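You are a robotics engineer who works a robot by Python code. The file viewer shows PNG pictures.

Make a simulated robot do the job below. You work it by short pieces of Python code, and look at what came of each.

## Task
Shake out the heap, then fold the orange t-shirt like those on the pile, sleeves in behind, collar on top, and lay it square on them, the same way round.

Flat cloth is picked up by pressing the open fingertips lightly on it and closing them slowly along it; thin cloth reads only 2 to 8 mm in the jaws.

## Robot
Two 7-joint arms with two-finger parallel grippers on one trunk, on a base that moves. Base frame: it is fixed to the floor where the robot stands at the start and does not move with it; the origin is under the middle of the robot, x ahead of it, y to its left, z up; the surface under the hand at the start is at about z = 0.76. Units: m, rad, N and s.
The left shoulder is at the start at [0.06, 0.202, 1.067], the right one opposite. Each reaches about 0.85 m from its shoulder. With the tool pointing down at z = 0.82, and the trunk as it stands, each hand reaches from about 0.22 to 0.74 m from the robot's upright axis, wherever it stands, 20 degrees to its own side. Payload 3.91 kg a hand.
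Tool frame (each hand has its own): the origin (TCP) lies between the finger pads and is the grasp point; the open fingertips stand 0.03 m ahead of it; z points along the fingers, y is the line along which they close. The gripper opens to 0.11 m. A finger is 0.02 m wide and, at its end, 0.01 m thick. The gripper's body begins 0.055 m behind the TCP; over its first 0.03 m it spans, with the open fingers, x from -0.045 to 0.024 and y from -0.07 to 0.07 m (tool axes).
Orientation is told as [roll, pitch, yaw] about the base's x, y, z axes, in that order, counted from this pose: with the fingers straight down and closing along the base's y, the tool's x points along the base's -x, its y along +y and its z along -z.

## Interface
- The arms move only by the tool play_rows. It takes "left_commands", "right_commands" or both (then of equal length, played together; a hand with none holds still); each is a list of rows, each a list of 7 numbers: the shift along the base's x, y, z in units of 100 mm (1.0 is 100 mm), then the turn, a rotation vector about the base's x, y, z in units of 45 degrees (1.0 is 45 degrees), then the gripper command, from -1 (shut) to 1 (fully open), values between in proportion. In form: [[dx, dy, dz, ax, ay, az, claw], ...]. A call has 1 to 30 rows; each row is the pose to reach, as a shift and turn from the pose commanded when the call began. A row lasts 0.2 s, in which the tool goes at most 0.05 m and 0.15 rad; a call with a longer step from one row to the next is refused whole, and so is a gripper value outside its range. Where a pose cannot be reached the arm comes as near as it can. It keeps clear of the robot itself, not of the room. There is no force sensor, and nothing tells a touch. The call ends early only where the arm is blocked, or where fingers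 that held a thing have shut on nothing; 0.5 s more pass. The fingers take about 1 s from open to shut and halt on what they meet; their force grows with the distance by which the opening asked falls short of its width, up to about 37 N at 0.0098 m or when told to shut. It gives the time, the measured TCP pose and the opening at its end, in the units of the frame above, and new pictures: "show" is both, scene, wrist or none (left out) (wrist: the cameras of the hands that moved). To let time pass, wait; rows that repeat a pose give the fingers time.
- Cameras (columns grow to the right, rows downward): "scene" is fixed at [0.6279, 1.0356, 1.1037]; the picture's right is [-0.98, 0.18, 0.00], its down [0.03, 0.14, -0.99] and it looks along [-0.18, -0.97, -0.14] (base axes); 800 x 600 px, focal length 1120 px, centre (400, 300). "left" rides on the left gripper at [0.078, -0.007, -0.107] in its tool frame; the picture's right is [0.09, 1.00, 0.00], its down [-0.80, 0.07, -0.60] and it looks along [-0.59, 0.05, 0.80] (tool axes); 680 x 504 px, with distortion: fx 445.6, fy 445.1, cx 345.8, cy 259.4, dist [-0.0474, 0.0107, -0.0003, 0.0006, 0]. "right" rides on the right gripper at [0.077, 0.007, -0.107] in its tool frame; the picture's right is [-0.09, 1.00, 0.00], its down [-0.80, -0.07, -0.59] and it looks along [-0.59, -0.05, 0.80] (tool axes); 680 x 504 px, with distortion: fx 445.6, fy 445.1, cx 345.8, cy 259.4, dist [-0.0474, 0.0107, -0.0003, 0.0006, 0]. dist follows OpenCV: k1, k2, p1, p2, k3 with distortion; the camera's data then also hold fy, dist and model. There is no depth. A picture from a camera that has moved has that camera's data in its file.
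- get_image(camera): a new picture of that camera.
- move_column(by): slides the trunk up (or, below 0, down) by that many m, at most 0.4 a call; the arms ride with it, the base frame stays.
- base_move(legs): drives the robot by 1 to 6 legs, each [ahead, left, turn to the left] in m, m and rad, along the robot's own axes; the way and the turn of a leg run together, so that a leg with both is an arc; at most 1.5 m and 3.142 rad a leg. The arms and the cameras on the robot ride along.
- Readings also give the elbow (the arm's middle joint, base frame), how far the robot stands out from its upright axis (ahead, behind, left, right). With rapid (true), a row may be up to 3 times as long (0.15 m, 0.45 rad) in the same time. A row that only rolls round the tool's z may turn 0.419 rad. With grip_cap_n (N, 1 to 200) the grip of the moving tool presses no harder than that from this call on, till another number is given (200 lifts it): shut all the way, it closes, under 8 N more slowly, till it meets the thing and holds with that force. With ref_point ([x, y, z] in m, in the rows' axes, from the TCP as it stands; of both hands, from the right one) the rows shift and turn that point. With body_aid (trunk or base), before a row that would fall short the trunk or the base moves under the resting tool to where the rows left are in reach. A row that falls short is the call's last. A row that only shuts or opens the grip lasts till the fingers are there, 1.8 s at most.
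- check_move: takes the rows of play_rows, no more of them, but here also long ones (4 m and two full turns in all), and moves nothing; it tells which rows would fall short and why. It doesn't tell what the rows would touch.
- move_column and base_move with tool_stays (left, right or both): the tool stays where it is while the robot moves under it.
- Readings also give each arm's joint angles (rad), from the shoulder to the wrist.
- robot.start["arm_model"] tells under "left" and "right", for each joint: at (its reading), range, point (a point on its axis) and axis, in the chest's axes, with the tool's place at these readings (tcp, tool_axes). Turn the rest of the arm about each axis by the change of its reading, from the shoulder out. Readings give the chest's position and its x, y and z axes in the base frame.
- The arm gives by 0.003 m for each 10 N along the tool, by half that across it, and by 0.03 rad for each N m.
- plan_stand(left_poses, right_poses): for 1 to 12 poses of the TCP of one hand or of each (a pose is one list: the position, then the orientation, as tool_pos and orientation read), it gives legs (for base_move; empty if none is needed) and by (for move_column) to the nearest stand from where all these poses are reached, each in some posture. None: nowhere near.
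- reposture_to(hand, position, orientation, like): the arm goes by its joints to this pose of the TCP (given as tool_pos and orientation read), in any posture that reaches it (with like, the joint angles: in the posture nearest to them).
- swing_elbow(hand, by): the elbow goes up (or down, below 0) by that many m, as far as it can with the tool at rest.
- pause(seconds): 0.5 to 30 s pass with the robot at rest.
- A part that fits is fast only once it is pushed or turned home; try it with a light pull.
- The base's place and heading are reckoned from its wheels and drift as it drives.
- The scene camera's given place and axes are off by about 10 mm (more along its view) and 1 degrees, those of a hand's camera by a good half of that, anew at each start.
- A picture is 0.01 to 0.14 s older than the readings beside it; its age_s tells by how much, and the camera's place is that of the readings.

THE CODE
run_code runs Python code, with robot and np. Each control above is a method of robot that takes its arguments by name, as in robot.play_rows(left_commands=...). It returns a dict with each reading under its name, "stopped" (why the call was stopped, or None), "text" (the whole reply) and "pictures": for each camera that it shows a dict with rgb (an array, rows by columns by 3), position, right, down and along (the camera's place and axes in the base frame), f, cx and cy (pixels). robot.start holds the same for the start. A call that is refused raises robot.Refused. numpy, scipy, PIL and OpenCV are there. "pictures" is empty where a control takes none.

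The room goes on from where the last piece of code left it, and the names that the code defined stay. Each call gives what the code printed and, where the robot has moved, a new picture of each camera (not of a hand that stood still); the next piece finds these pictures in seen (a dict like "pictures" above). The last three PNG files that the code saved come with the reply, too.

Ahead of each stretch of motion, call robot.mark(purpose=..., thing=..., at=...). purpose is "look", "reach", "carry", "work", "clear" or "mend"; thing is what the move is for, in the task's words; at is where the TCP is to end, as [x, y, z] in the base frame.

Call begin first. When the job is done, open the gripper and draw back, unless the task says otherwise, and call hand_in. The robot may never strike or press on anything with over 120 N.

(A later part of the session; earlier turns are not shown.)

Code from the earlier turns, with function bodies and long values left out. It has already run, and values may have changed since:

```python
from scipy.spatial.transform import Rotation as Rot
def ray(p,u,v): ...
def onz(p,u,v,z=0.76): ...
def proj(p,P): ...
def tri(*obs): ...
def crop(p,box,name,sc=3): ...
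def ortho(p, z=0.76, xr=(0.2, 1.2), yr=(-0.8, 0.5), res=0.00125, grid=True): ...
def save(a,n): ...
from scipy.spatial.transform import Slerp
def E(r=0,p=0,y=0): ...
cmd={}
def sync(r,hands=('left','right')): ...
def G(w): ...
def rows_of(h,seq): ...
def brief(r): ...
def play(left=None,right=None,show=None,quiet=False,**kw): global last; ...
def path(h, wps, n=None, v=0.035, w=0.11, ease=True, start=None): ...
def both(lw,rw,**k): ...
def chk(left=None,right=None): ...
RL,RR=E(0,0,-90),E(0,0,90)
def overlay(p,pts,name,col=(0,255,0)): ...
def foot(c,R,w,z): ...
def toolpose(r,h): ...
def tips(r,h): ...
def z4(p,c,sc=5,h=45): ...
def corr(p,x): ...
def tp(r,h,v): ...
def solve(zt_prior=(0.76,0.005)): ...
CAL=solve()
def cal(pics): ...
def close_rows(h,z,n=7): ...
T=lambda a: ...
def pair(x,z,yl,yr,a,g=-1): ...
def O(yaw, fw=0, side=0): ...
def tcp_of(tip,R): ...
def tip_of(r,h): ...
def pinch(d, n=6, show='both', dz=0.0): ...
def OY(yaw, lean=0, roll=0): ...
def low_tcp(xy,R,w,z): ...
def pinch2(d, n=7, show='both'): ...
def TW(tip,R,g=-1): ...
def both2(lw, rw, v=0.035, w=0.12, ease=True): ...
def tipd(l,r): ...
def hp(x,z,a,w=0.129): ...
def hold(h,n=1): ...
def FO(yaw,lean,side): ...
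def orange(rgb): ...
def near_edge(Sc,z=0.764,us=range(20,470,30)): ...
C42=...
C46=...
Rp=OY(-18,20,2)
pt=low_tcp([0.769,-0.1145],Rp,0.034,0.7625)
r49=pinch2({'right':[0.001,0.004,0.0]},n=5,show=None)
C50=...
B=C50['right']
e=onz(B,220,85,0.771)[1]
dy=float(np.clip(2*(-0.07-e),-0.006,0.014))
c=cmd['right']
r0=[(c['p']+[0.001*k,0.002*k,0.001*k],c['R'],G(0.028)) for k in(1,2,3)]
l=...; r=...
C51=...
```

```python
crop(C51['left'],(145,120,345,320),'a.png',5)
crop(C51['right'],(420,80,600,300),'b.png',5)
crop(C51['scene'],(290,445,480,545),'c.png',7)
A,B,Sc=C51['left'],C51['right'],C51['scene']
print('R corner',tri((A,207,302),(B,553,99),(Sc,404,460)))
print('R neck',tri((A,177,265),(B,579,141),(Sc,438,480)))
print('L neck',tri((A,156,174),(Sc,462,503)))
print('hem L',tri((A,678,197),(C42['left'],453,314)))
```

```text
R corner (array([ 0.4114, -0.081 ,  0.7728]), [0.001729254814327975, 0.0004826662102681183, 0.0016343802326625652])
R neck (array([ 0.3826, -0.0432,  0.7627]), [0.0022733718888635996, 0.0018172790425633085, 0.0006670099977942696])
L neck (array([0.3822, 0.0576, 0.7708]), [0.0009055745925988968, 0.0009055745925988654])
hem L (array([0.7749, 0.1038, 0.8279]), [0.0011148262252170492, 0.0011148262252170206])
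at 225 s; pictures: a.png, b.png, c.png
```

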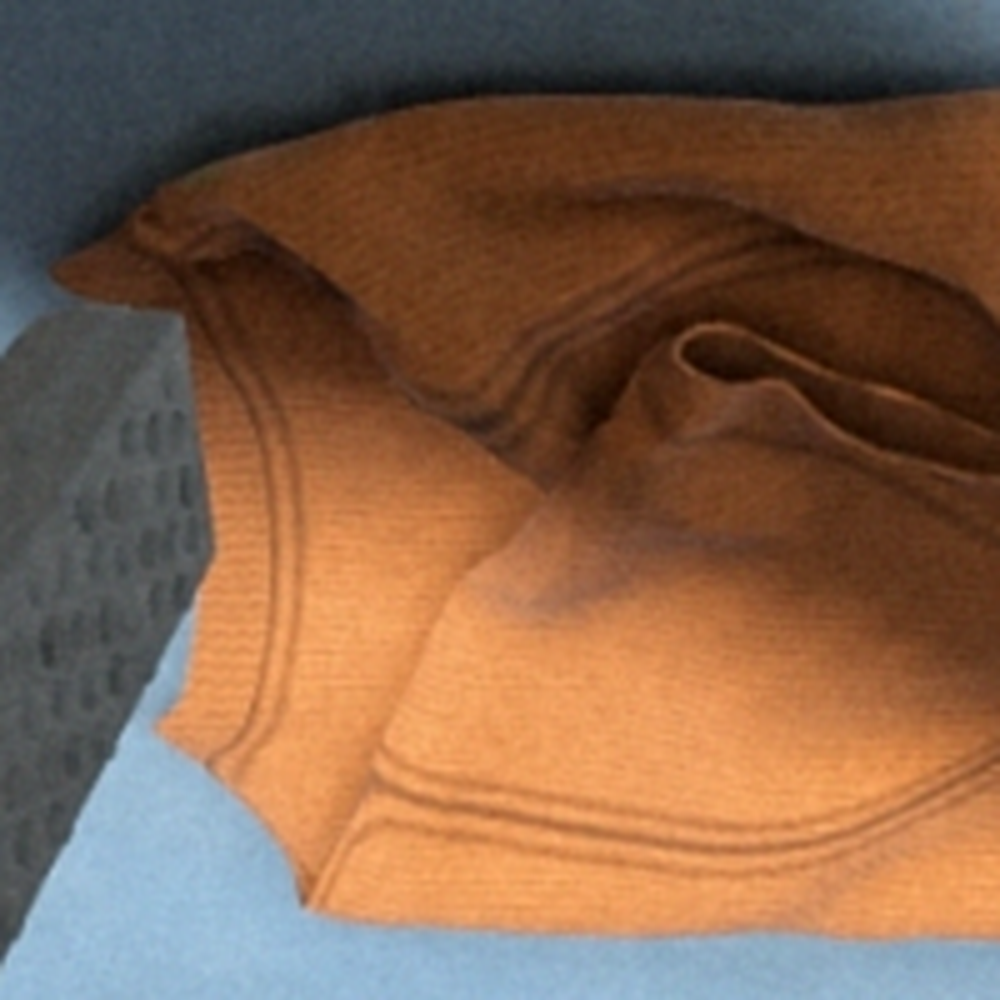

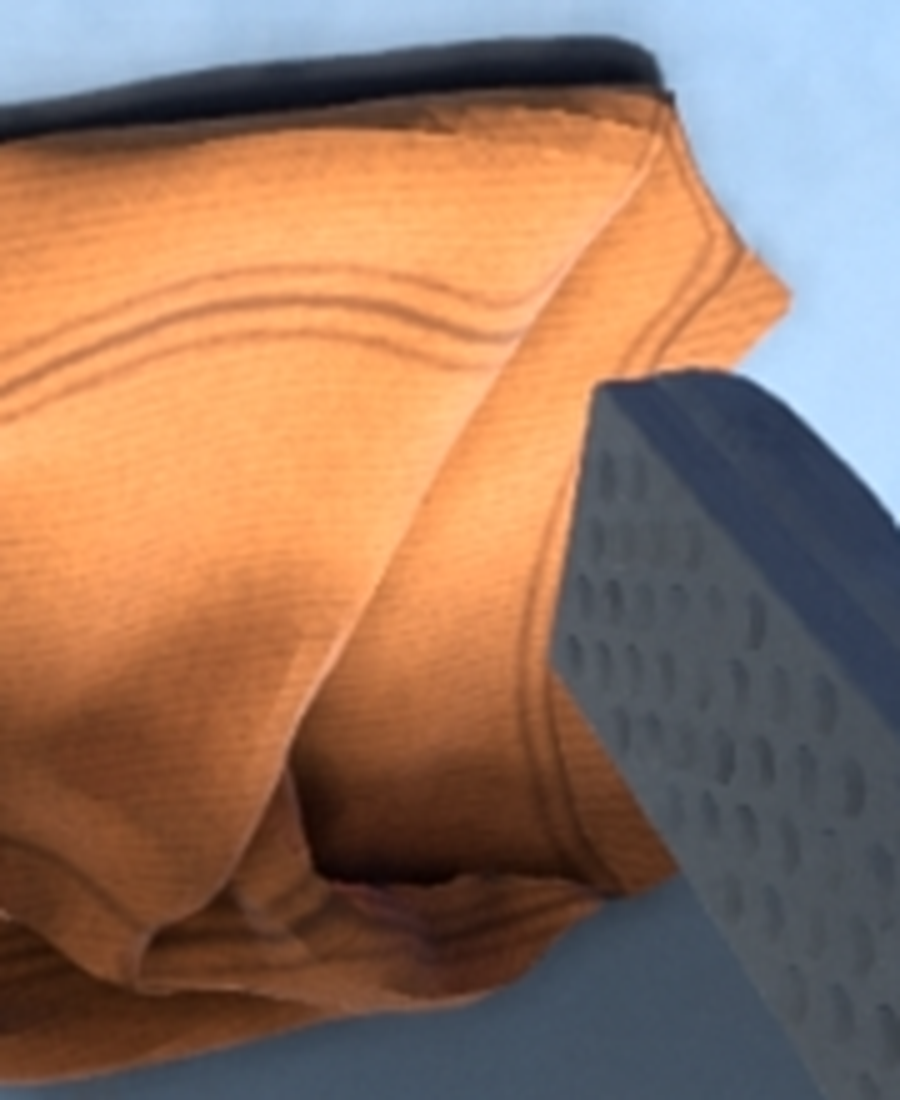

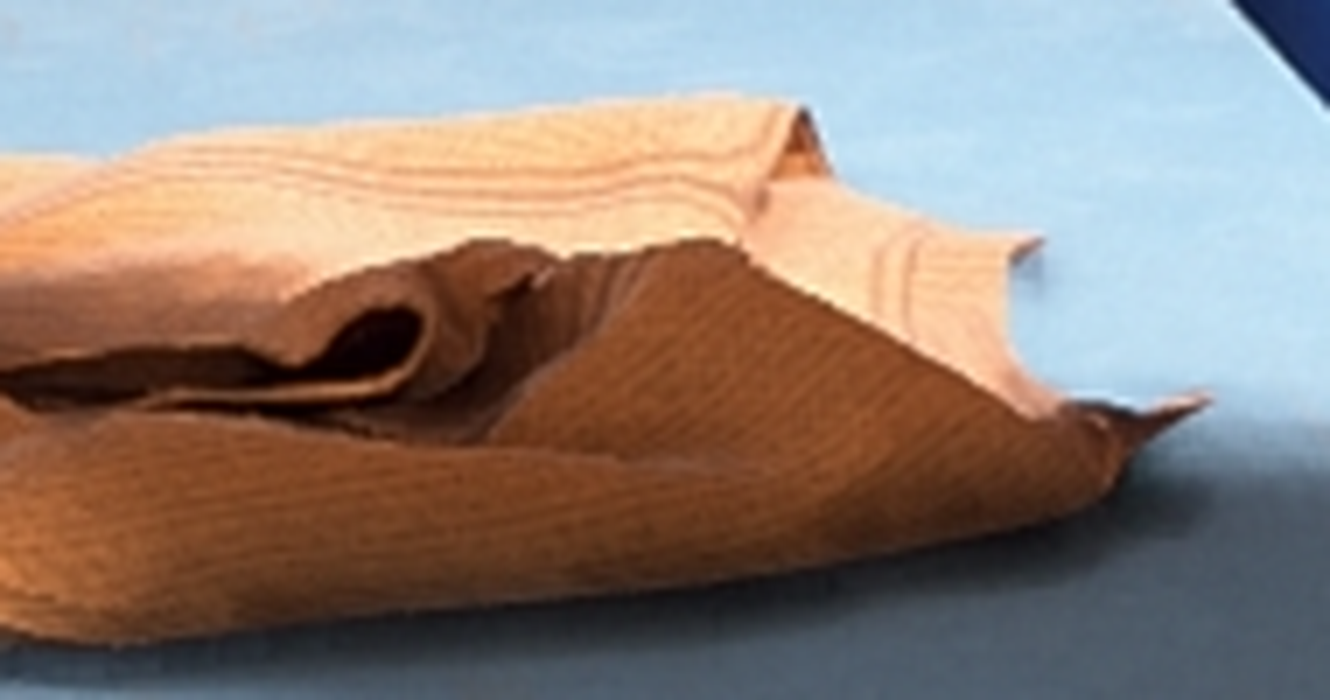

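```python
l=path('left',[TW([0.44,0.05,0.87],RL,G(.01)),TW([0.418,0.032,0.80],RL,-1),TW([0.417,0.036,0.769],RL,-1)],v=0.028)
st=dict(p=l[-1][0],R=RL,g=-1)
l+=path('left',[TW([0.419,0.06,0.7672],RL,-1),TW([0.424,0.085,0.7668],RL,-1)],v=0.01,start=st)
r=path('right',[([0.58,-0.16,1.0],O(90),1)],n=len(l))
if 'every row' in chk(l,r)['text']:
    robot.mark(purpose="work",thing="orange t-shirt: square the left shoulder",at=list(l[-1][0]))
    r52=play(l,r,show='both'); C52=cal(r52['pictures']); print(near_edge(C52['scene']).T)
```

```text
every row is in reach
t 228.6 stopped: None
  left [0.4238, 0.0855, 0.7972] [  0.1  -0.3 -90.1] gap 0.0 q [-0.555, 0.993, -0.141, 1.993, -0.649, 0.414, -0.476] elb [0.35, 0.125, 1.291]
  right [0.5737, -0.1653, 1.0033] [ 0.4 -0.8 89.6] gap 0.1098 q [-0.061, 0.564, -0.056, 1.524, -0.284, 1.072, -1.414] elb [0.29, -0.289, 1.339]
  chest [0.0624, 0.0623, 1.0738] base [0.0492, -0.0026, -0.003]
[[0.769  0.7455 0.7214 0.6969 0.6723 0.6476 0.6224 0.5971 0.5716 0.5457
  0.5196 0.4935 0.4673 0.4404 0.4105]
 [0.1086 0.1058 0.1054 0.1073 0.1069 0.104  0.1035 0.1031 0.1051 0.1046
  0.1041 0.1061 0.1081 0.1077 0.0946]]
at 229 s; pictures: scene, right, left
```

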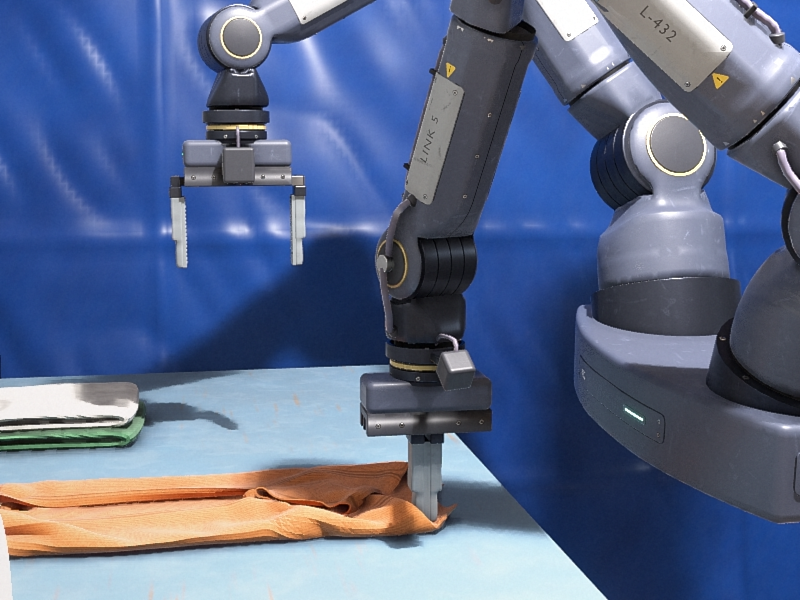

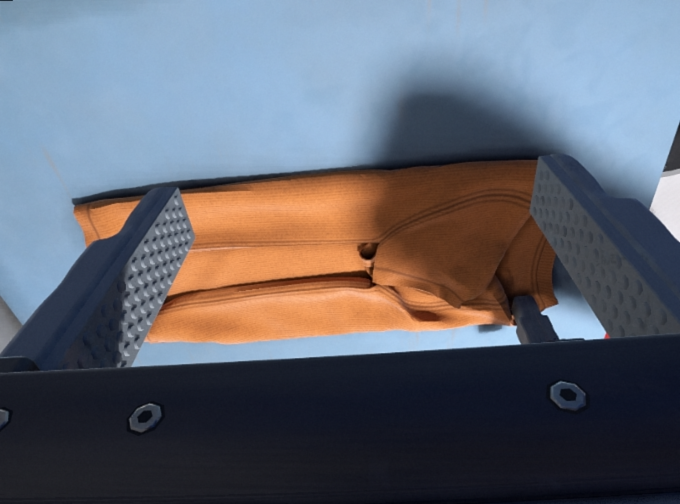

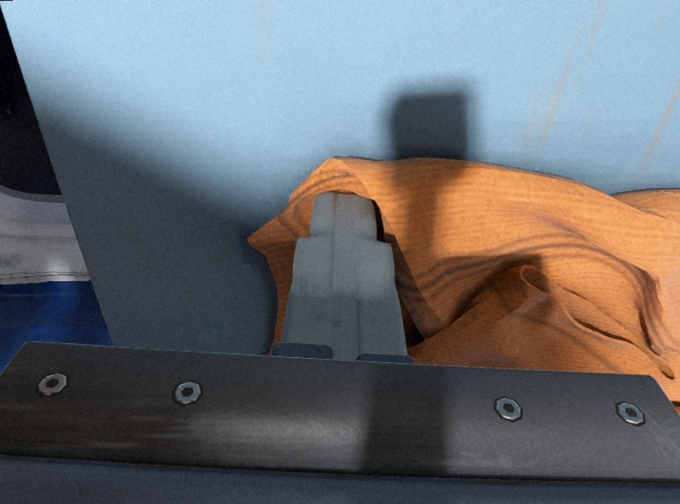

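```python
def SL(side,fw=0): return E(0,-fw,0)*E(-side,0,0)*RL   # left hand, fingers lean inward by side
def SR(side,fw=0): return E(0,-fw,0)*E(side,0,0)*RR
robot.mark(purpose="reach",thing="orange t-shirt: hem of the folded strip",at=[0.805,0.085,0.795])
l,r=both2([TW([0.422,0.083,0.80],RL,-1),TW([0.45,0.11,0.89],SL(3),G(.03)),([0.55,0.15,0.99],SL(4),1)],[([0.58,-0.16,1.0],O(90),1),([0.575,-0.15,1.0],SR(2),1),([0.57,-0.13,0.99],SR(4),1)],v=0.035)
if 'every row' in chk(l,r)['text']:
    r53=play(l,r,show='both'); C53=cal(r53['pictures'])
    save(np.hstack([ortho(C53[h],z=0.772,xr=(0.33,0.87),yr=(-0.16,0.2),res=0.0006) for h in('left','right')]),'a.png')
    rb=robot.base_move(legs=[[0.045,0.0,0.0]]); print(rb['text']); last=rb; sync(rb)
```

```text
every row is in reach
t 231.6 stopped: None
  left [0.5502, 0.1498, 0.9905] [  0.4  -4.3 -89.9] gap 0.1098 q [-0.251, 0.628, 0.11, 1.583, -0.442, 1.077, -0.988] elb [0.302, 0.249, 1.34]
  right [0.5634, -0.1351, 0.993] [ 0.5 -4.4 89.6] gap 0.1098 q [-0.068, 0.562, -0.023, 1.585, -0.241, 1.016, -1.388] elb [0.289, -0.288, 1.339]
  chest [0.0624, 0.0626, 1.0738] base [0.0492, -0.0026, -0.002]
time_s: 233.2
left_tool_pos: [0.5922, 0.1515, 0.991]
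left_orientation: [0.007, -0.075, -1.567]
left_finger_gap: 0.1098
left_joint angles: [-0.204, 0.634, 0.117, 1.573, -0.433, 1.07, -1.035]
left_elbow: [0.35, 0.257, 1.336]
right_tool_pos: [0.6091, -0.1352, 0.9931]
right_orientation: [0.01, -0.08, 1.567]
right_finger_gap: 0.1098
right_joint angles: [-0.096, 0.606, -0.023, 1.539, -0.246, 1.035, -1.358]
right_elbow: [0.346, -0.279, 1.334]
trunk travel left (down, up): [-0.51, 0.08]
robot x, y, heading: [0.0953, 0.0001, -0.0]
stands out: [0.58, 0.29, 0.39, 0.28]
chest position: [0.0976, 0.0475, 1.0755]
chest axes: [[1.0, 0.0015, -0.003], [-0.0016, 0.999, -0.0443], [0.0029, 0.0443, 0.999]]
at 233 s; pictures: scene, right, left, a.png
```

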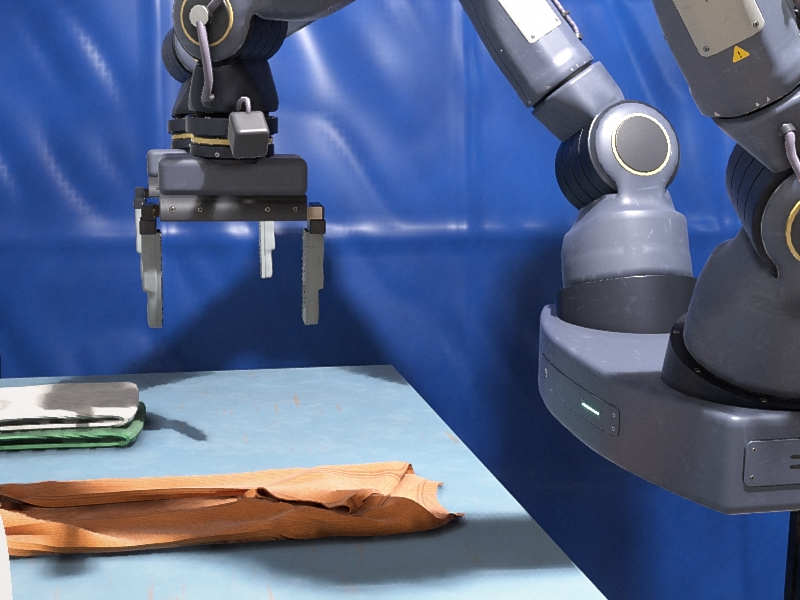

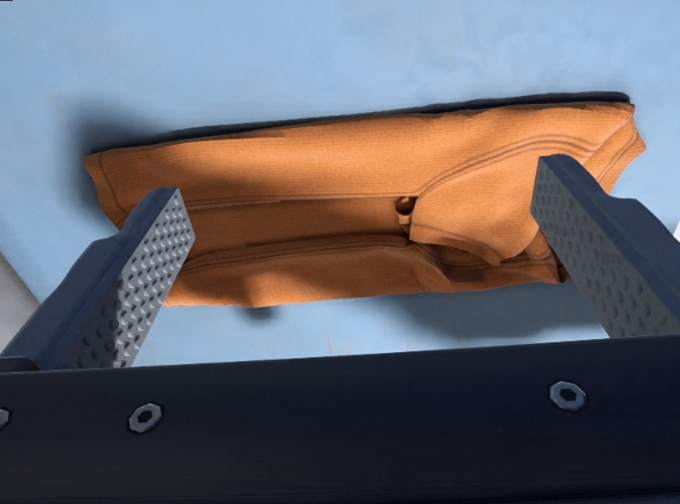

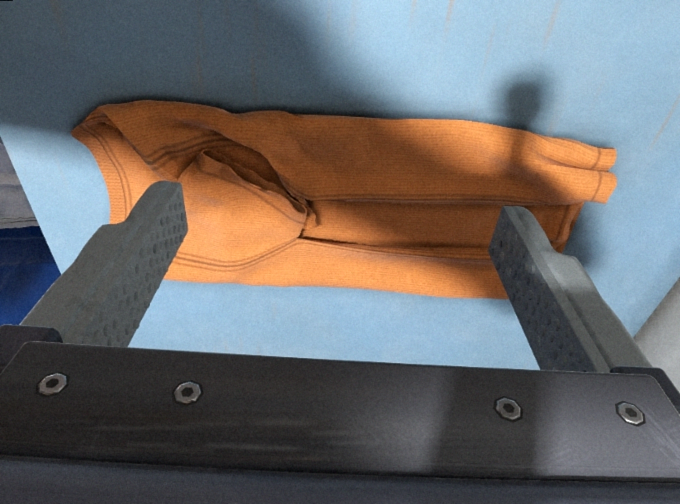

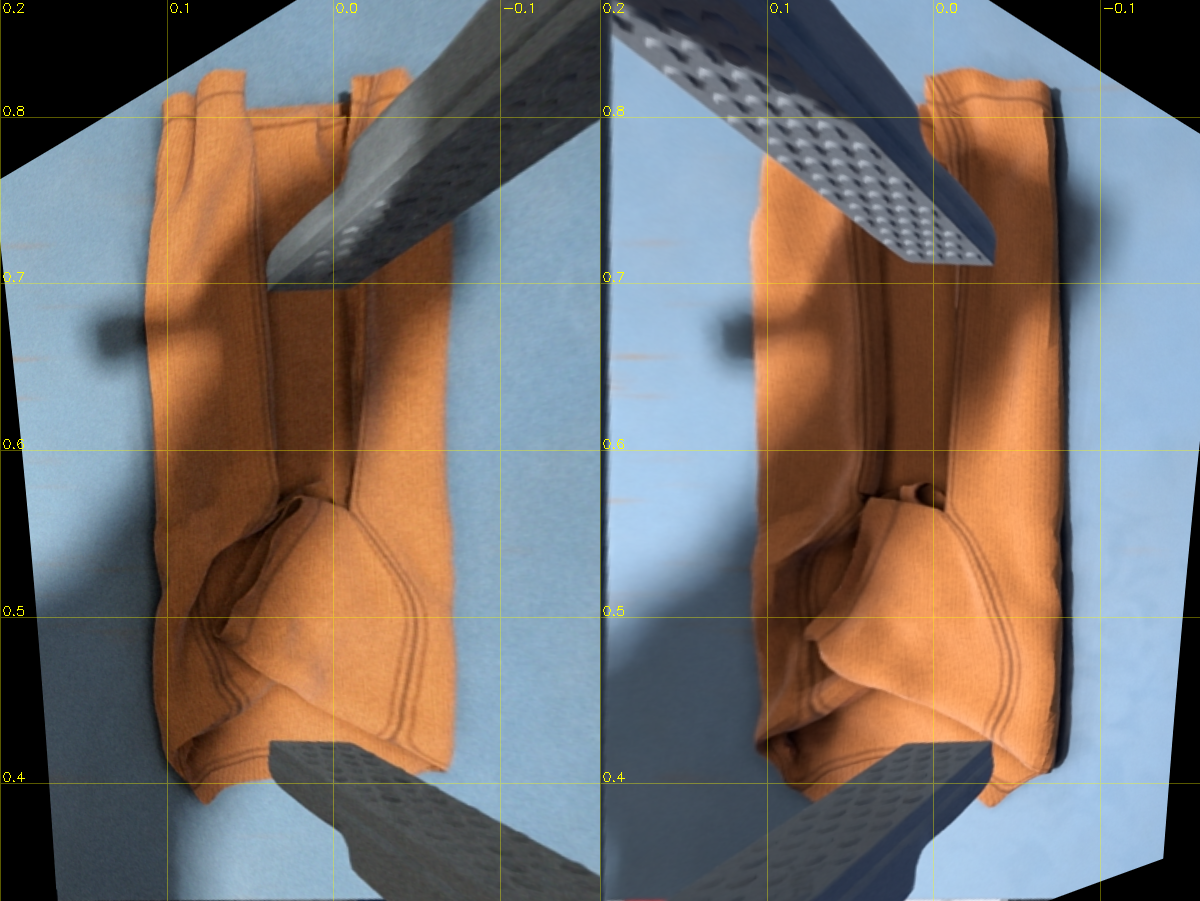

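```python
Ra,Rb=OY(-45,26,-10),OY(45,26,10)
pa=low_tcp([0.804,0.092],Ra,0.042,0.7608); pb=low_tcp([0.811,-0.057],Rb,0.042,0.7608)
def foldw(ya,yb,xe=0.44):
    X=[(0.778,0.808),(0.71,0.858),(0.62,0.878),(0.53,0.858),(0.465,0.815),(xe,0.797)]
    Q0=[Ra,Rb]; Q1=[E(0,-12,0)*E(-12,0,0)*E(0,0,-118),E(0,-12,0)*E(12,0,0)*E(0,0,118)]
    f=[0.08,0.3,0.52,0.74,0.92,1]
    return [[TW([x,y,z],Slerp([0,1],Rot.concatenate([a,b]))(t)) for (x,z),t in zip(X,f)] for y,a,b in zip((ya,yb),Q0,Q1)]
Lw,Rw=foldw(0.086,-0.051)
chk([(pa+[-0.01,0.005,0.045],Ra,0),(pa,Ra,0)]+Lw,[(pb+[-0.01,-0.005,0.045],Rb,0),(pb,Rb,0)]+Rw)
l,r=both2([(pa+[-0.012,0.008,0.045],Ra,G(.042))],[(pb+[-0.012,-0.008,0.045],Rb,G(.042))],v=0.033)
if 'every row' in chk(l,r)['text']:
    r54=play(l,r,show='both'); C54=cal(r54['pictures'])
    save(np.hstack([overlay(C54['left'],foot(pa,Ra,0.042,0.765),None),overlay(C54['right'],foot(pb,Rb,0.042,0.765),None)]),'a.png')
```

```text
every row is in reach
every row is in reach
time_s: 235.9
left_tool_pos: [0.8051, 0.1555, 0.8463]
left_orientation: [-0.169, -0.471, -0.775]
left_finger_gap: 0.0422
left_joint angles: [0.007, 1.225, 0.126, 0.904, -0.084, 0.81, -0.789]
left_elbow: [0.494, 0.279, 1.173]
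right_tool_pos: [0.8117, -0.0363, 0.8481]
right_orientation: [0.162, -0.452, 0.796]
right_finger_gap: 0.0422
right_joint angles: [0.068, 1.241, 0.077, 0.852, 0.096, 0.864, -0.965]
right_elbow: [0.497, -0.224, 1.162]
left joints allow a turn about the tool's z of: [2.443, -4.189]
right joints allow a turn about the tool's z of: [4.189, -2.443]
trunk travel left (down, up): [-0.511, 0.079]
robot x, y, heading: [0.1176, 0.0347, 0.004]
stands out: [0.74, 0.29, 0.37, 0.28]
chest position: [0.1229, 0.0834, 1.0742]
chest axes: [[1.0, 0.005, -0.0058], [-0.0052, 0.9989, -0.0467], [0.0056, 0.0467, 0.9989]]
stopped in row 9 (left hand): the arm was blocked; the commanded pose is now the measured one
at 236 s; pictures: scene, right, left, a.png
```

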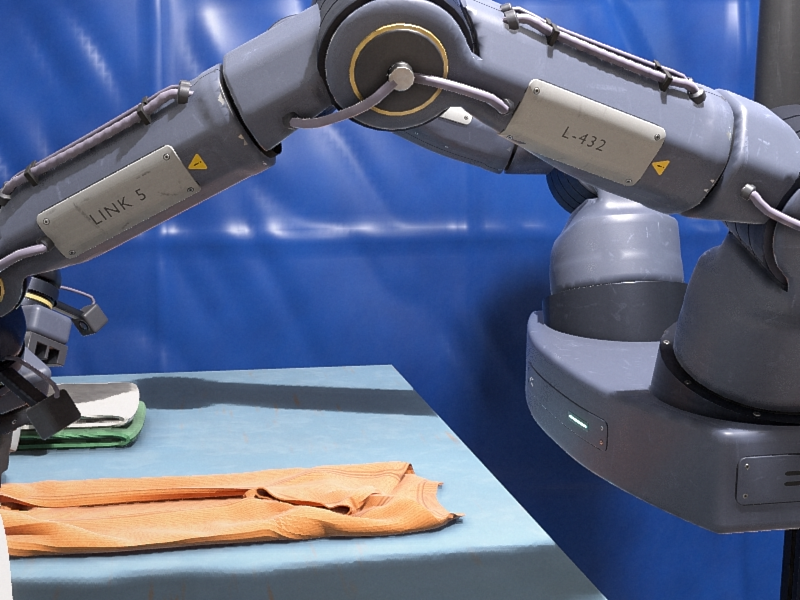

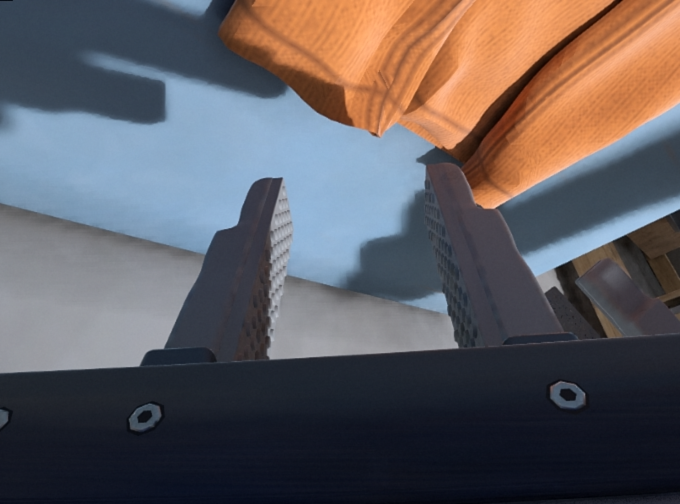

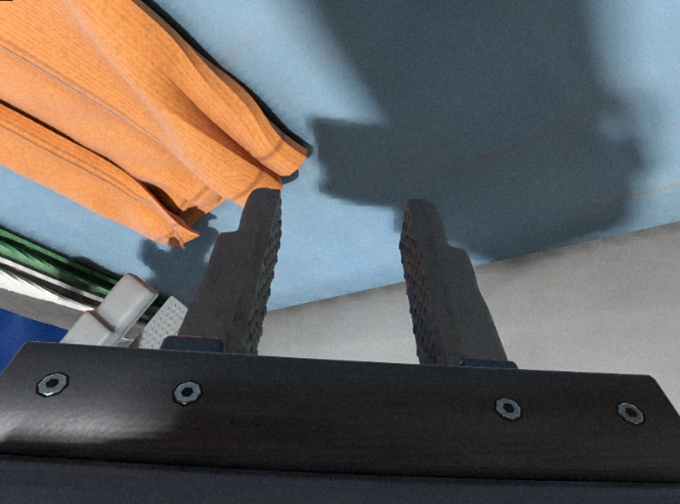

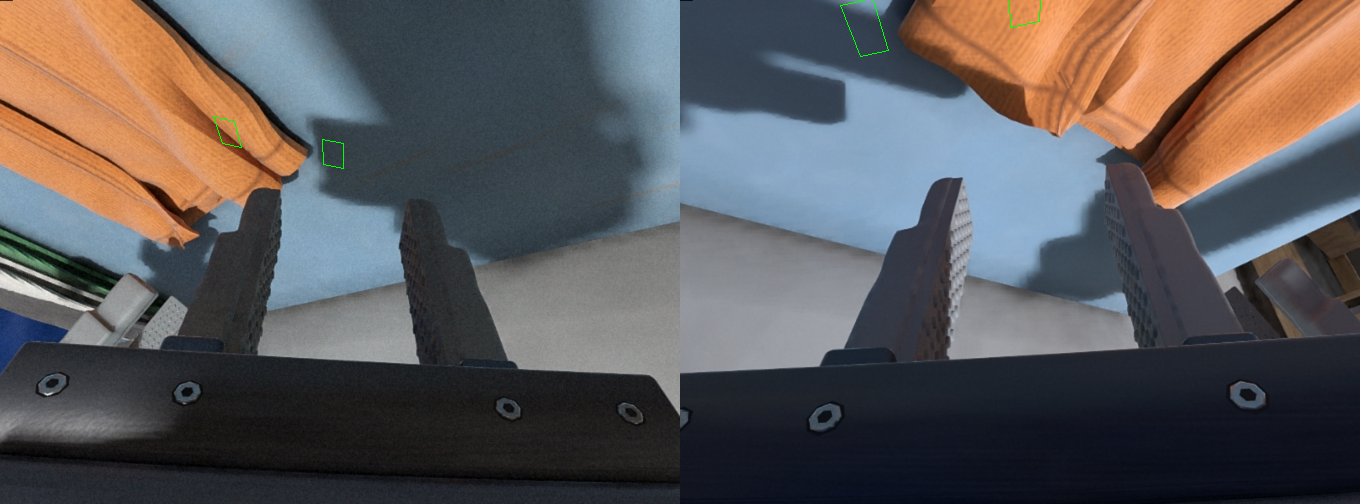

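```python
g=robot.get_image(camera='scene'); print(g['text']); Sn=corr(g['pictures']['scene'],CAL['scene'])
save(np.hstack([r53['pictures']['scene']['rgb'][:,400:],rb['pictures']['scene']['rgb'][:,400:],Sn['rgb'][:,400:]]),'a.png')
print(np.abs(Sn['rgb'].astype(int)-r54['pictures']['scene']['rgb']).mean())
for h in('left','right'): print(h,cmd[h]['p'],l[-1][0] if h=='left' else r[-1][0])
print(len(l))
```

```text
taken
1.2913347222222222
left [0.8051 0.1555 0.8463] [0.7865 0.1128 0.8413]
right [ 0.8117 -0.0363  0.8481] [ 0.7935 -0.0778  0.8413]
9
at 236 s; pictures: a.png
```

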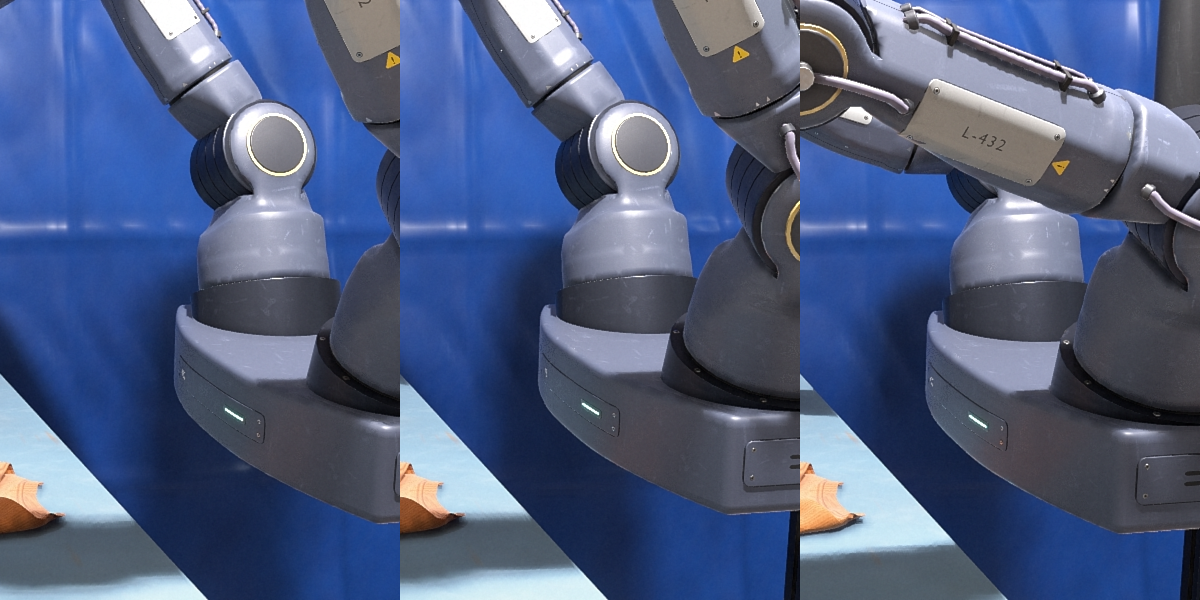

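```python
A=C46['left']
print('far leg foot',onz(A,470,36,0),'near leg',[onz(A,218,4,z) for z in(0,0.1,0.2)],'stretcher',[onz(A,488,62,z) for z in(0.1,0.2,0.3)])
print('tops',[onz(A,620,150,z) for z in(0.6,0.7)],[onz(A,90,35,z) for z in(0.6,0.7)])
crop(A,(0,0,340,110),'a.png',4)
chk([(pa+[-0.01,0.005,0.045],Ra,0),(pa,Ra,0)]+Lw,[(pb+[-0.01,-0.005,0.045],Rb,0),(pb,Rb,0)]+Rw)
```

```text
far leg foot [0.9131 0.2626 0.    ] near leg [array([0.3348, 0.1993, 0.    ]), array([0.3566, 0.2162, 0.1   ]), array([0.3784, 0.2331, 0.2   ])] stretcher [array([0.9426, 0.2336, 0.1   ]), array([0.9077, 0.2488, 0.2   ]), array([0.8728, 0.2639, 0.3   ])]
tops [array([0.9781, 0.2501, 0.6   ]), array([0.9039, 0.2764, 0.7   ])] [array([0.3284, 0.2404, 0.6   ]), array([0.376 , 0.2686, 0.7   ])]
every row is in reach
at 236 s; pictures: scene, a.png
```

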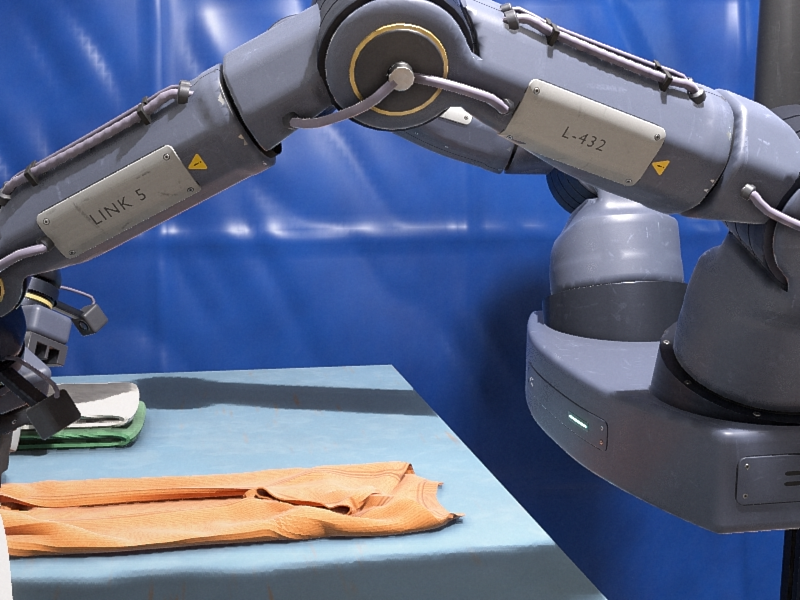

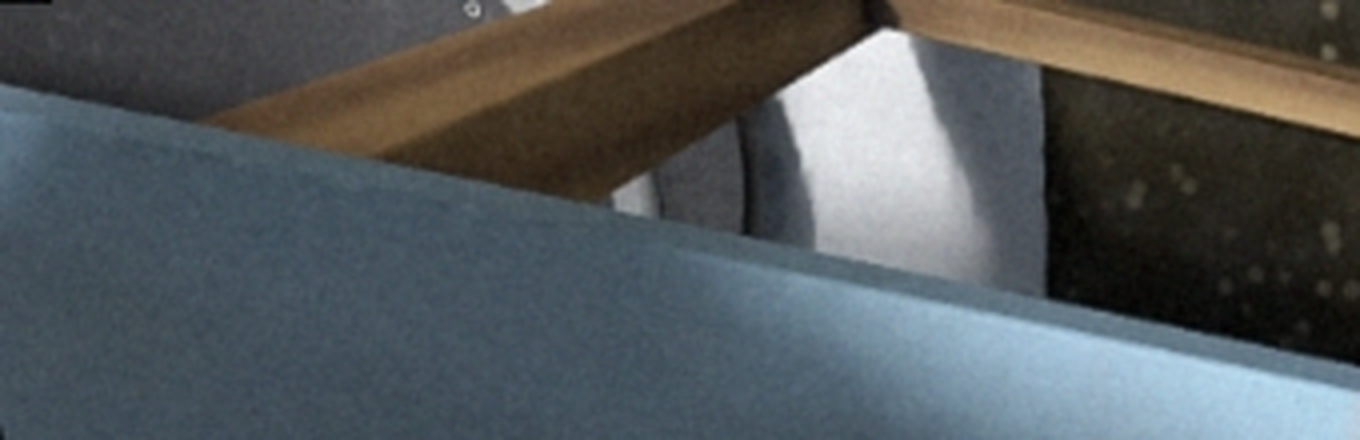

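```python
robot.mark(purpose="mend",thing="base: keep clear of the table leg",at=[0.805,0.155,0.846])
rb=robot.base_move(legs=[[-0.02,-0.10,0.0]],tool_stays='both'); print(rb['text']); last=rb; sync(rb)
```

```text
time_s: 239.2
left_tool_pos: [0.8105, 0.1489, 0.8451]
left_orientation: [-0.175, -0.459, -0.777]
left_finger_gap: 0.0422
left_joint angles: [0.204, 1.171, 0.175, 0.852, -0.066, 0.923, -0.984]
left_elbow: [0.464, 0.238, 1.168]
right_tool_pos: [0.8167, -0.0453, 0.8458]
right_orientation: [0.164, -0.454, 0.787]
right_finger_gap: 0.0422
right_joint angles: [-0.134, 1.325, 0.038, 0.766, 0.072, 0.822, -0.766]
right_elbow: [0.485, -0.255, 1.159]
trunk travel left (down, up): [-0.51, 0.08]
robot x, y, heading: [0.1013, -0.0669, 0.005]
stands out: [0.76, 0.29, 0.41, 0.29]
chest position: [0.1268, -0.0388, 1.0796]
chest axes: [[0.9997, 0.0022, -0.0258], [-0.0029, 0.9996, -0.0277], [0.0257, 0.0278, 0.9993]]
at 239 s; pictures: scene, right, left
```

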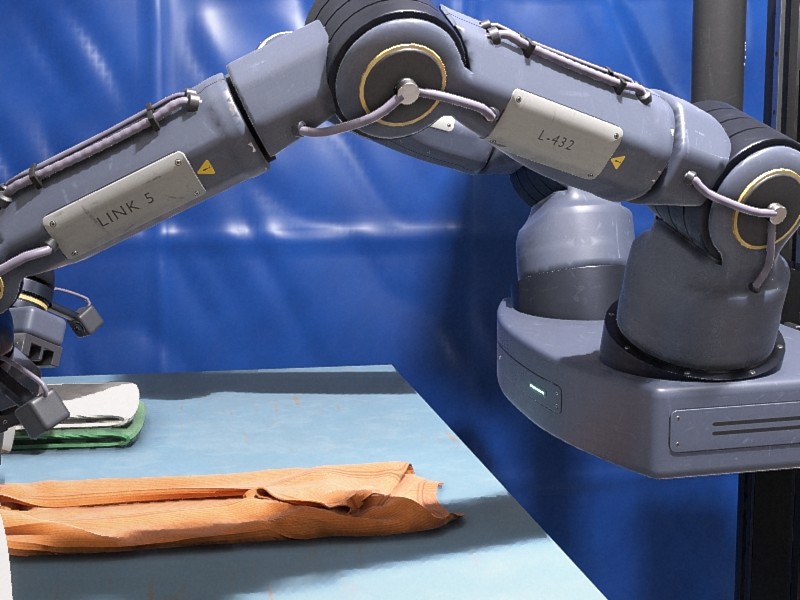

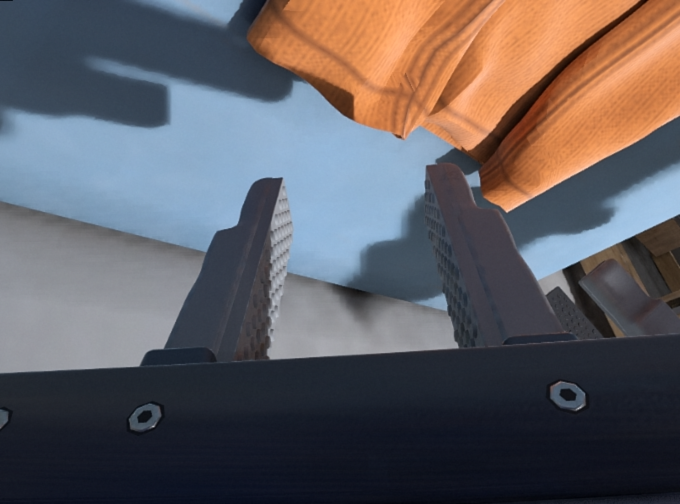

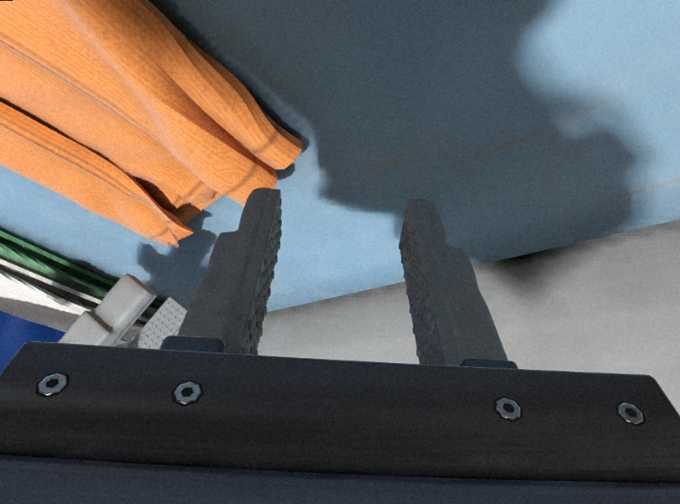

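```python
Cb=cal(rb['pictures'])
print('left corner',onz(C54['left'],307,152,0.77),onz(Cb['left'],303,147,0.77))
print('right corner',onz(C54['right'],219,36,0.77),onz(Cb['right'],247,38,0.77))
Lw,Rw=foldw(0.086,-0.051)
chk([(pa+[-0.0,0.005,0.025],Ra,0),(pa,Ra,0)]+Lw,[(pb+[-0.0,-0.005,0.025],Rb,0),(pb,Rb,0)]+Rw)
l,r=both2([(pa+[0,0.002,0.025],Ra,G(.042))],[(pb+[0,-0.002,0.025],Rb,G(.042))],v=0.015)
if 'every row' in chk(l,r)['text']:
    robot.mark(purpose="reach",thing="orange t-shirt: hem corners of the strip",at=list(pa))
    r55=play(l,r,show='both'); C55=cal(r55['pictures'])
    save(np.hstack([overlay(C55['left'],foot(pa,Ra,0.042,0.765),None),overlay(C55['right'],foot(pb,Rb,0.042,0.765),None)]),'a.png')
```

```text
Traceback (most recent call last):
  File "code75", line 3, in <module>
    print('left corner',onz(C54['left'],307,152,0.77),onz(Cb['left'],303,147,0.77))
                                                          ~~^^^^^^^^
KeyError: 'left'
at 239 s; pictures: none, as the robot has not moved
```

```python
Cb=cal(seen)
print('left corner',onz(C54['left'],307,152,0.77),onz(Cb['left'],303,147,0.77))
print('right corner',onz(C54['right'],219,36,0.77),onz(Cb['right'],247,38,0.77))
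Lw,Rw=foldw(0.086,-0.051)
chk([(pa+[-0.0,0.005,0.025],Ra,0),(pa,Ra,0)]+Lw,[(pb+[-0.0,-0.005,0.025],Rb,0),(pb,Rb,0)]+Rw)
l,r=both2([(pa+[0,0.002,0.025],Ra,G(.042))],[(pb+[0,-0.002,0.025],Rb,G(.042))],v=0.015)
if 'every row' in chk(l,r)['text']:
    robot.mark(purpose="reach",thing="orange t-shirt: hem corners of the strip",at=list(pa))
    r55=play(l,r,show='both'); C55=cal(r55['pictures'])
    save(np.hstack([overlay(C55['left'],foot(pa,Ra,0.042,0.765),None),overlay(C55['right'],foot(pb,Rb,0.042,0.765),None)]),'a.png')
```

```text
left corner [0.8124 0.1041 0.77  ] [0.8125 0.1003 0.77  ]
right corner [ 0.8237 -0.066   0.77  ] [ 0.8225 -0.0685  0.77  ]
every row is in reach
every row is in reach
t 241.3 stopped: None
  left [0.7981, 0.1074, 0.8216] [ -9.7 -26.  -45.1] gap 0.0422 q [0.154, 1.192, 0.159, 0.942, -0.077, 0.812, -0.935] elb [0.469, 0.222, 1.167]
  right [0.8034, -0.0698, 0.8234] [  9.7 -26.   45. ] gap 0.0422 q [-0.075, 1.302, 0.058, 0.871, 0.075, 0.749, -0.829] elb [0.485, -0.277, 1.159]
  chest [0.1266, -0.0389, 1.0796] base [0.1011, -0.067, 0.005]
at 241 s; pictures: scene, right, left, a.png
```

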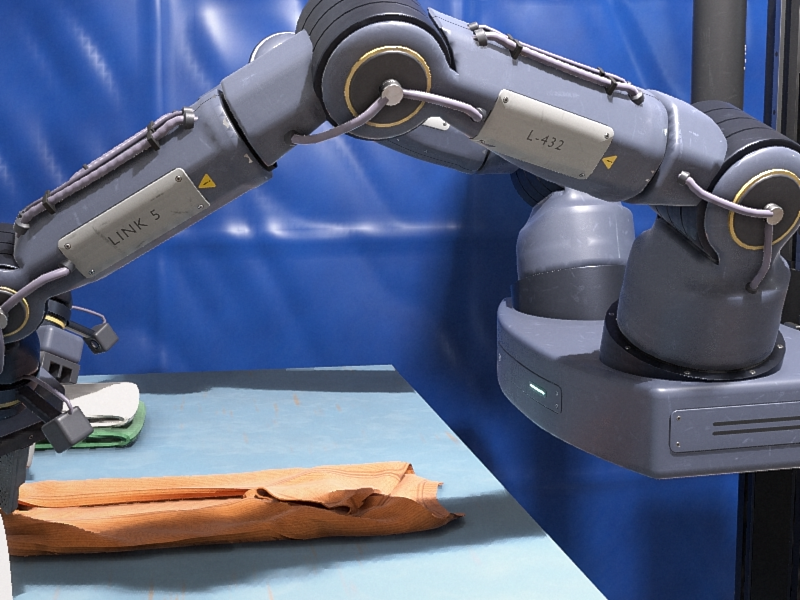

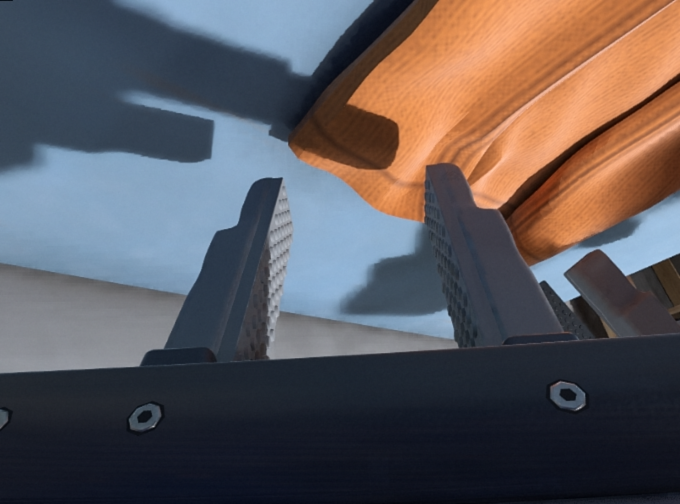

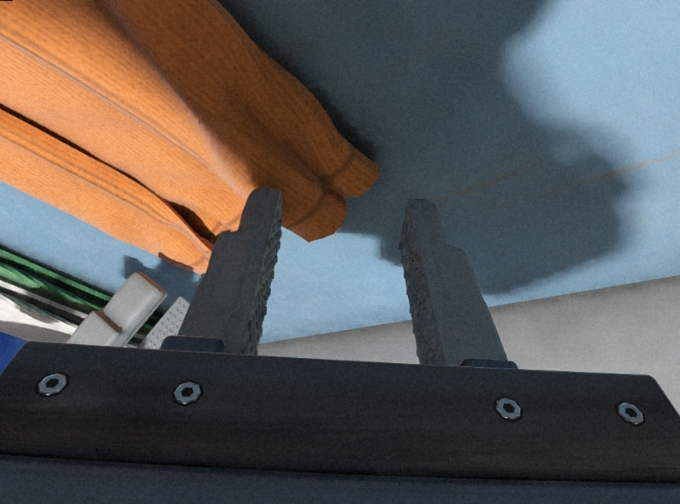

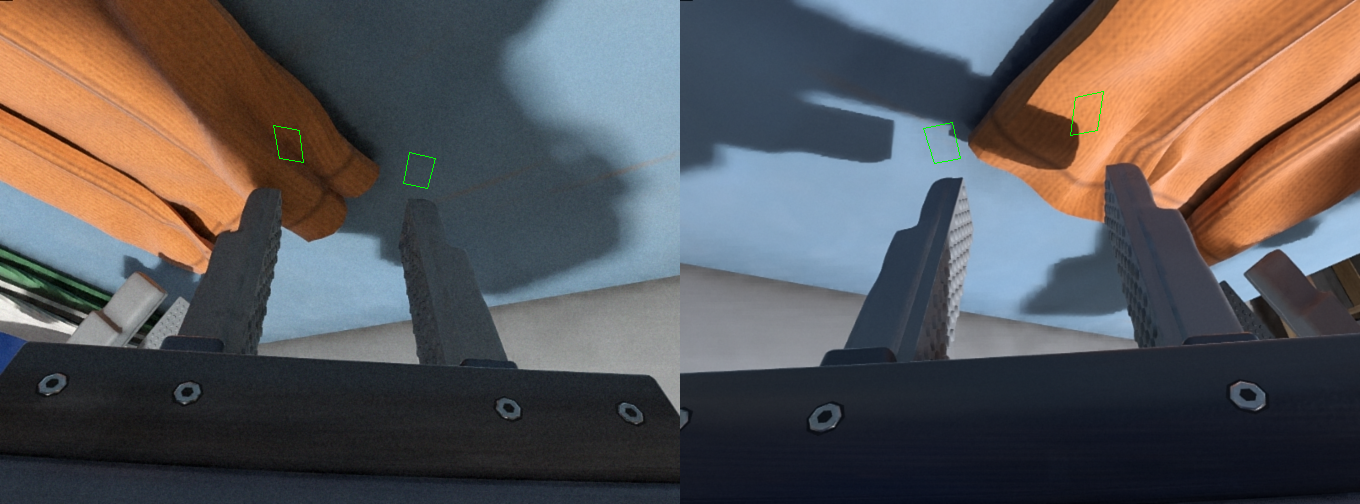

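```python
pa2=pa+[-0.002,-0.005,-0.0003]; pb2=pb+[0.002,-0.002,-0.001]
l,r=both2([(pa2,Ra,G(.042))],[(pb2,Rb,G(.042))],v=0.01)
r56=play(l,r); print(pa2,pb2)
if not r56['stopped']:
    r57=pinch2({'left':[-0.004,-0.004,0.0012],'right':[-0.004,0.004,0.0012]},n=6)
```

```text
t 242.4 stopped: None
  left [0.7952, 0.1016, 0.7969] [ -9.8 -26.3 -44.8] gap 0.0422 q [0.164, 1.236, 0.162, 0.944, -0.075, 0.763, -0.948] elb [0.473, 0.221, 1.153]
  right [0.8055, -0.07, 0.7967] [  9.7 -26.   45. ] gap 0.0422 q [-0.059, 1.365, 0.061, 0.826, 0.073, 0.733, -0.846] elb [0.49, -0.274, 1.138]
  chest [0.1266, -0.0389, 1.0797] base [0.1011, -0.067, 0.005]
[0.7965 0.0998 0.796 ] [ 0.8075 -0.0718  0.7953]
t 254.5 stopped: None
  left [0.7911, 0.0965, 0.7983] [ -9.9 -26.4 -45.1] gap 0.0034 q [0.159, 1.225, 0.162, 0.97, -0.075, 0.75, -0.944] elb [0.472, 0.22, 1.157]
  right [0.8007, -0.0665, 0.7984] [  9.7 -26.1  45. ] gap 0.003 q [-0.065, 1.349, 0.063, 0.86, 0.073, 0.71, -0.841] elb [0.489, -0.274, 1.144]
  chest [0.1265, -0.039, 1.0796] base [0.1011, -0.067, 0.005]
at 255 s; pictures: scene, right, left
```

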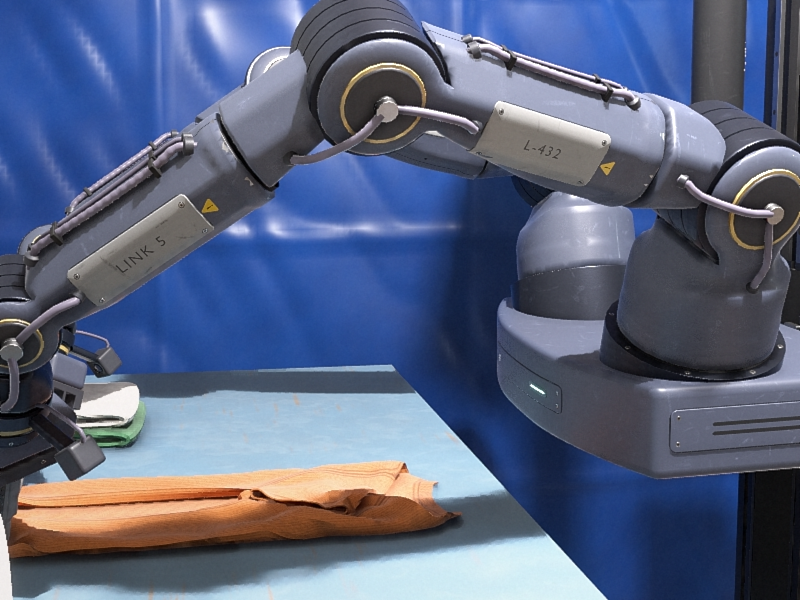

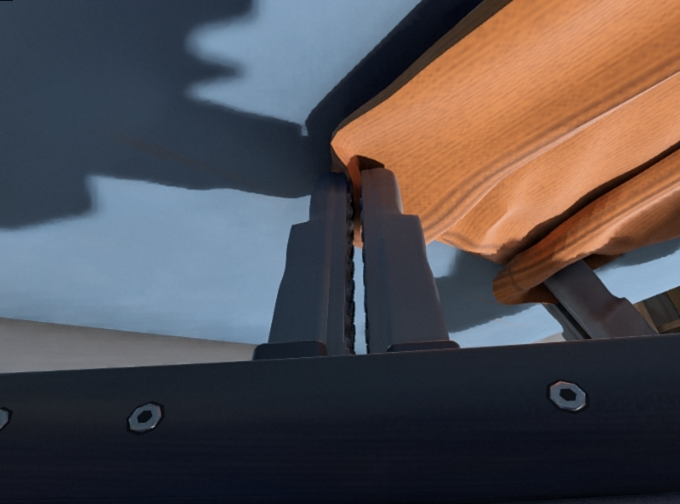

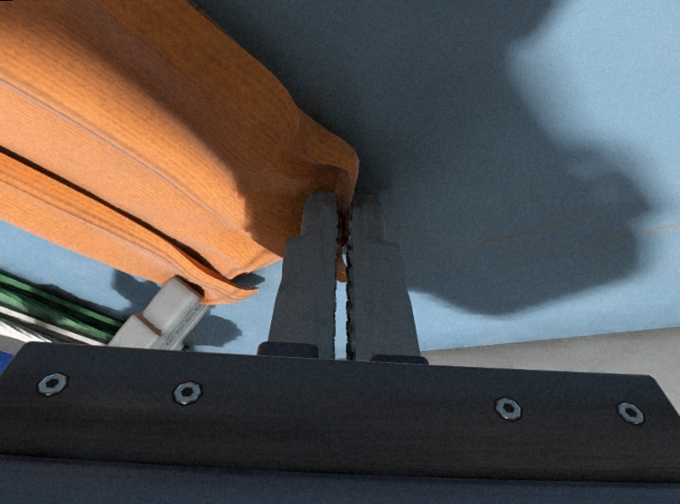

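```python
Lw,Rw=foldw(0.085,-0.054,0.445)
Lw[0]=TW([0.772,0.084,0.808],Lw[0][1]); Rw[0]=TW([0.781,-0.0535,0.808],Rw[0][1])
l,r=both2(Lw,Rw,v=0.022,w=0.1); print(len(l))
if 'every row' in chk(l,r)['text']:
    robot.mark(purpose="work",thing="orange t-shirt: fold the hem half onto the shoulders",at=list(l[-1][0]))
    r58=play(l,r,show='both'); C58=cal(r58['pictures'])
```

```text
22
every row is in reach
t 260.0 stopped: None
  left [0.4377, 0.0914, 0.8267] [  16.4   -5.4 -120.3] gap 0.0034 q [-0.463, 0.759, -0.463, 2.456, -0.546, -0.262, -1.44] elb [0.367, 0.12, 1.332]
  right [0.4364, -0.0579, 0.8271] [-16.2  -5.2 120. ] gap 0.0027 q [-0.866, 0.942, -0.398, 2.327, -0.471, -0.237, -1.009] elb [0.337, -0.142, 1.325]
  chest [0.1251, -0.039, 1.0798] base [0.101, -0.067, 0.005]
at 260 s; pictures: scene, right, left
```

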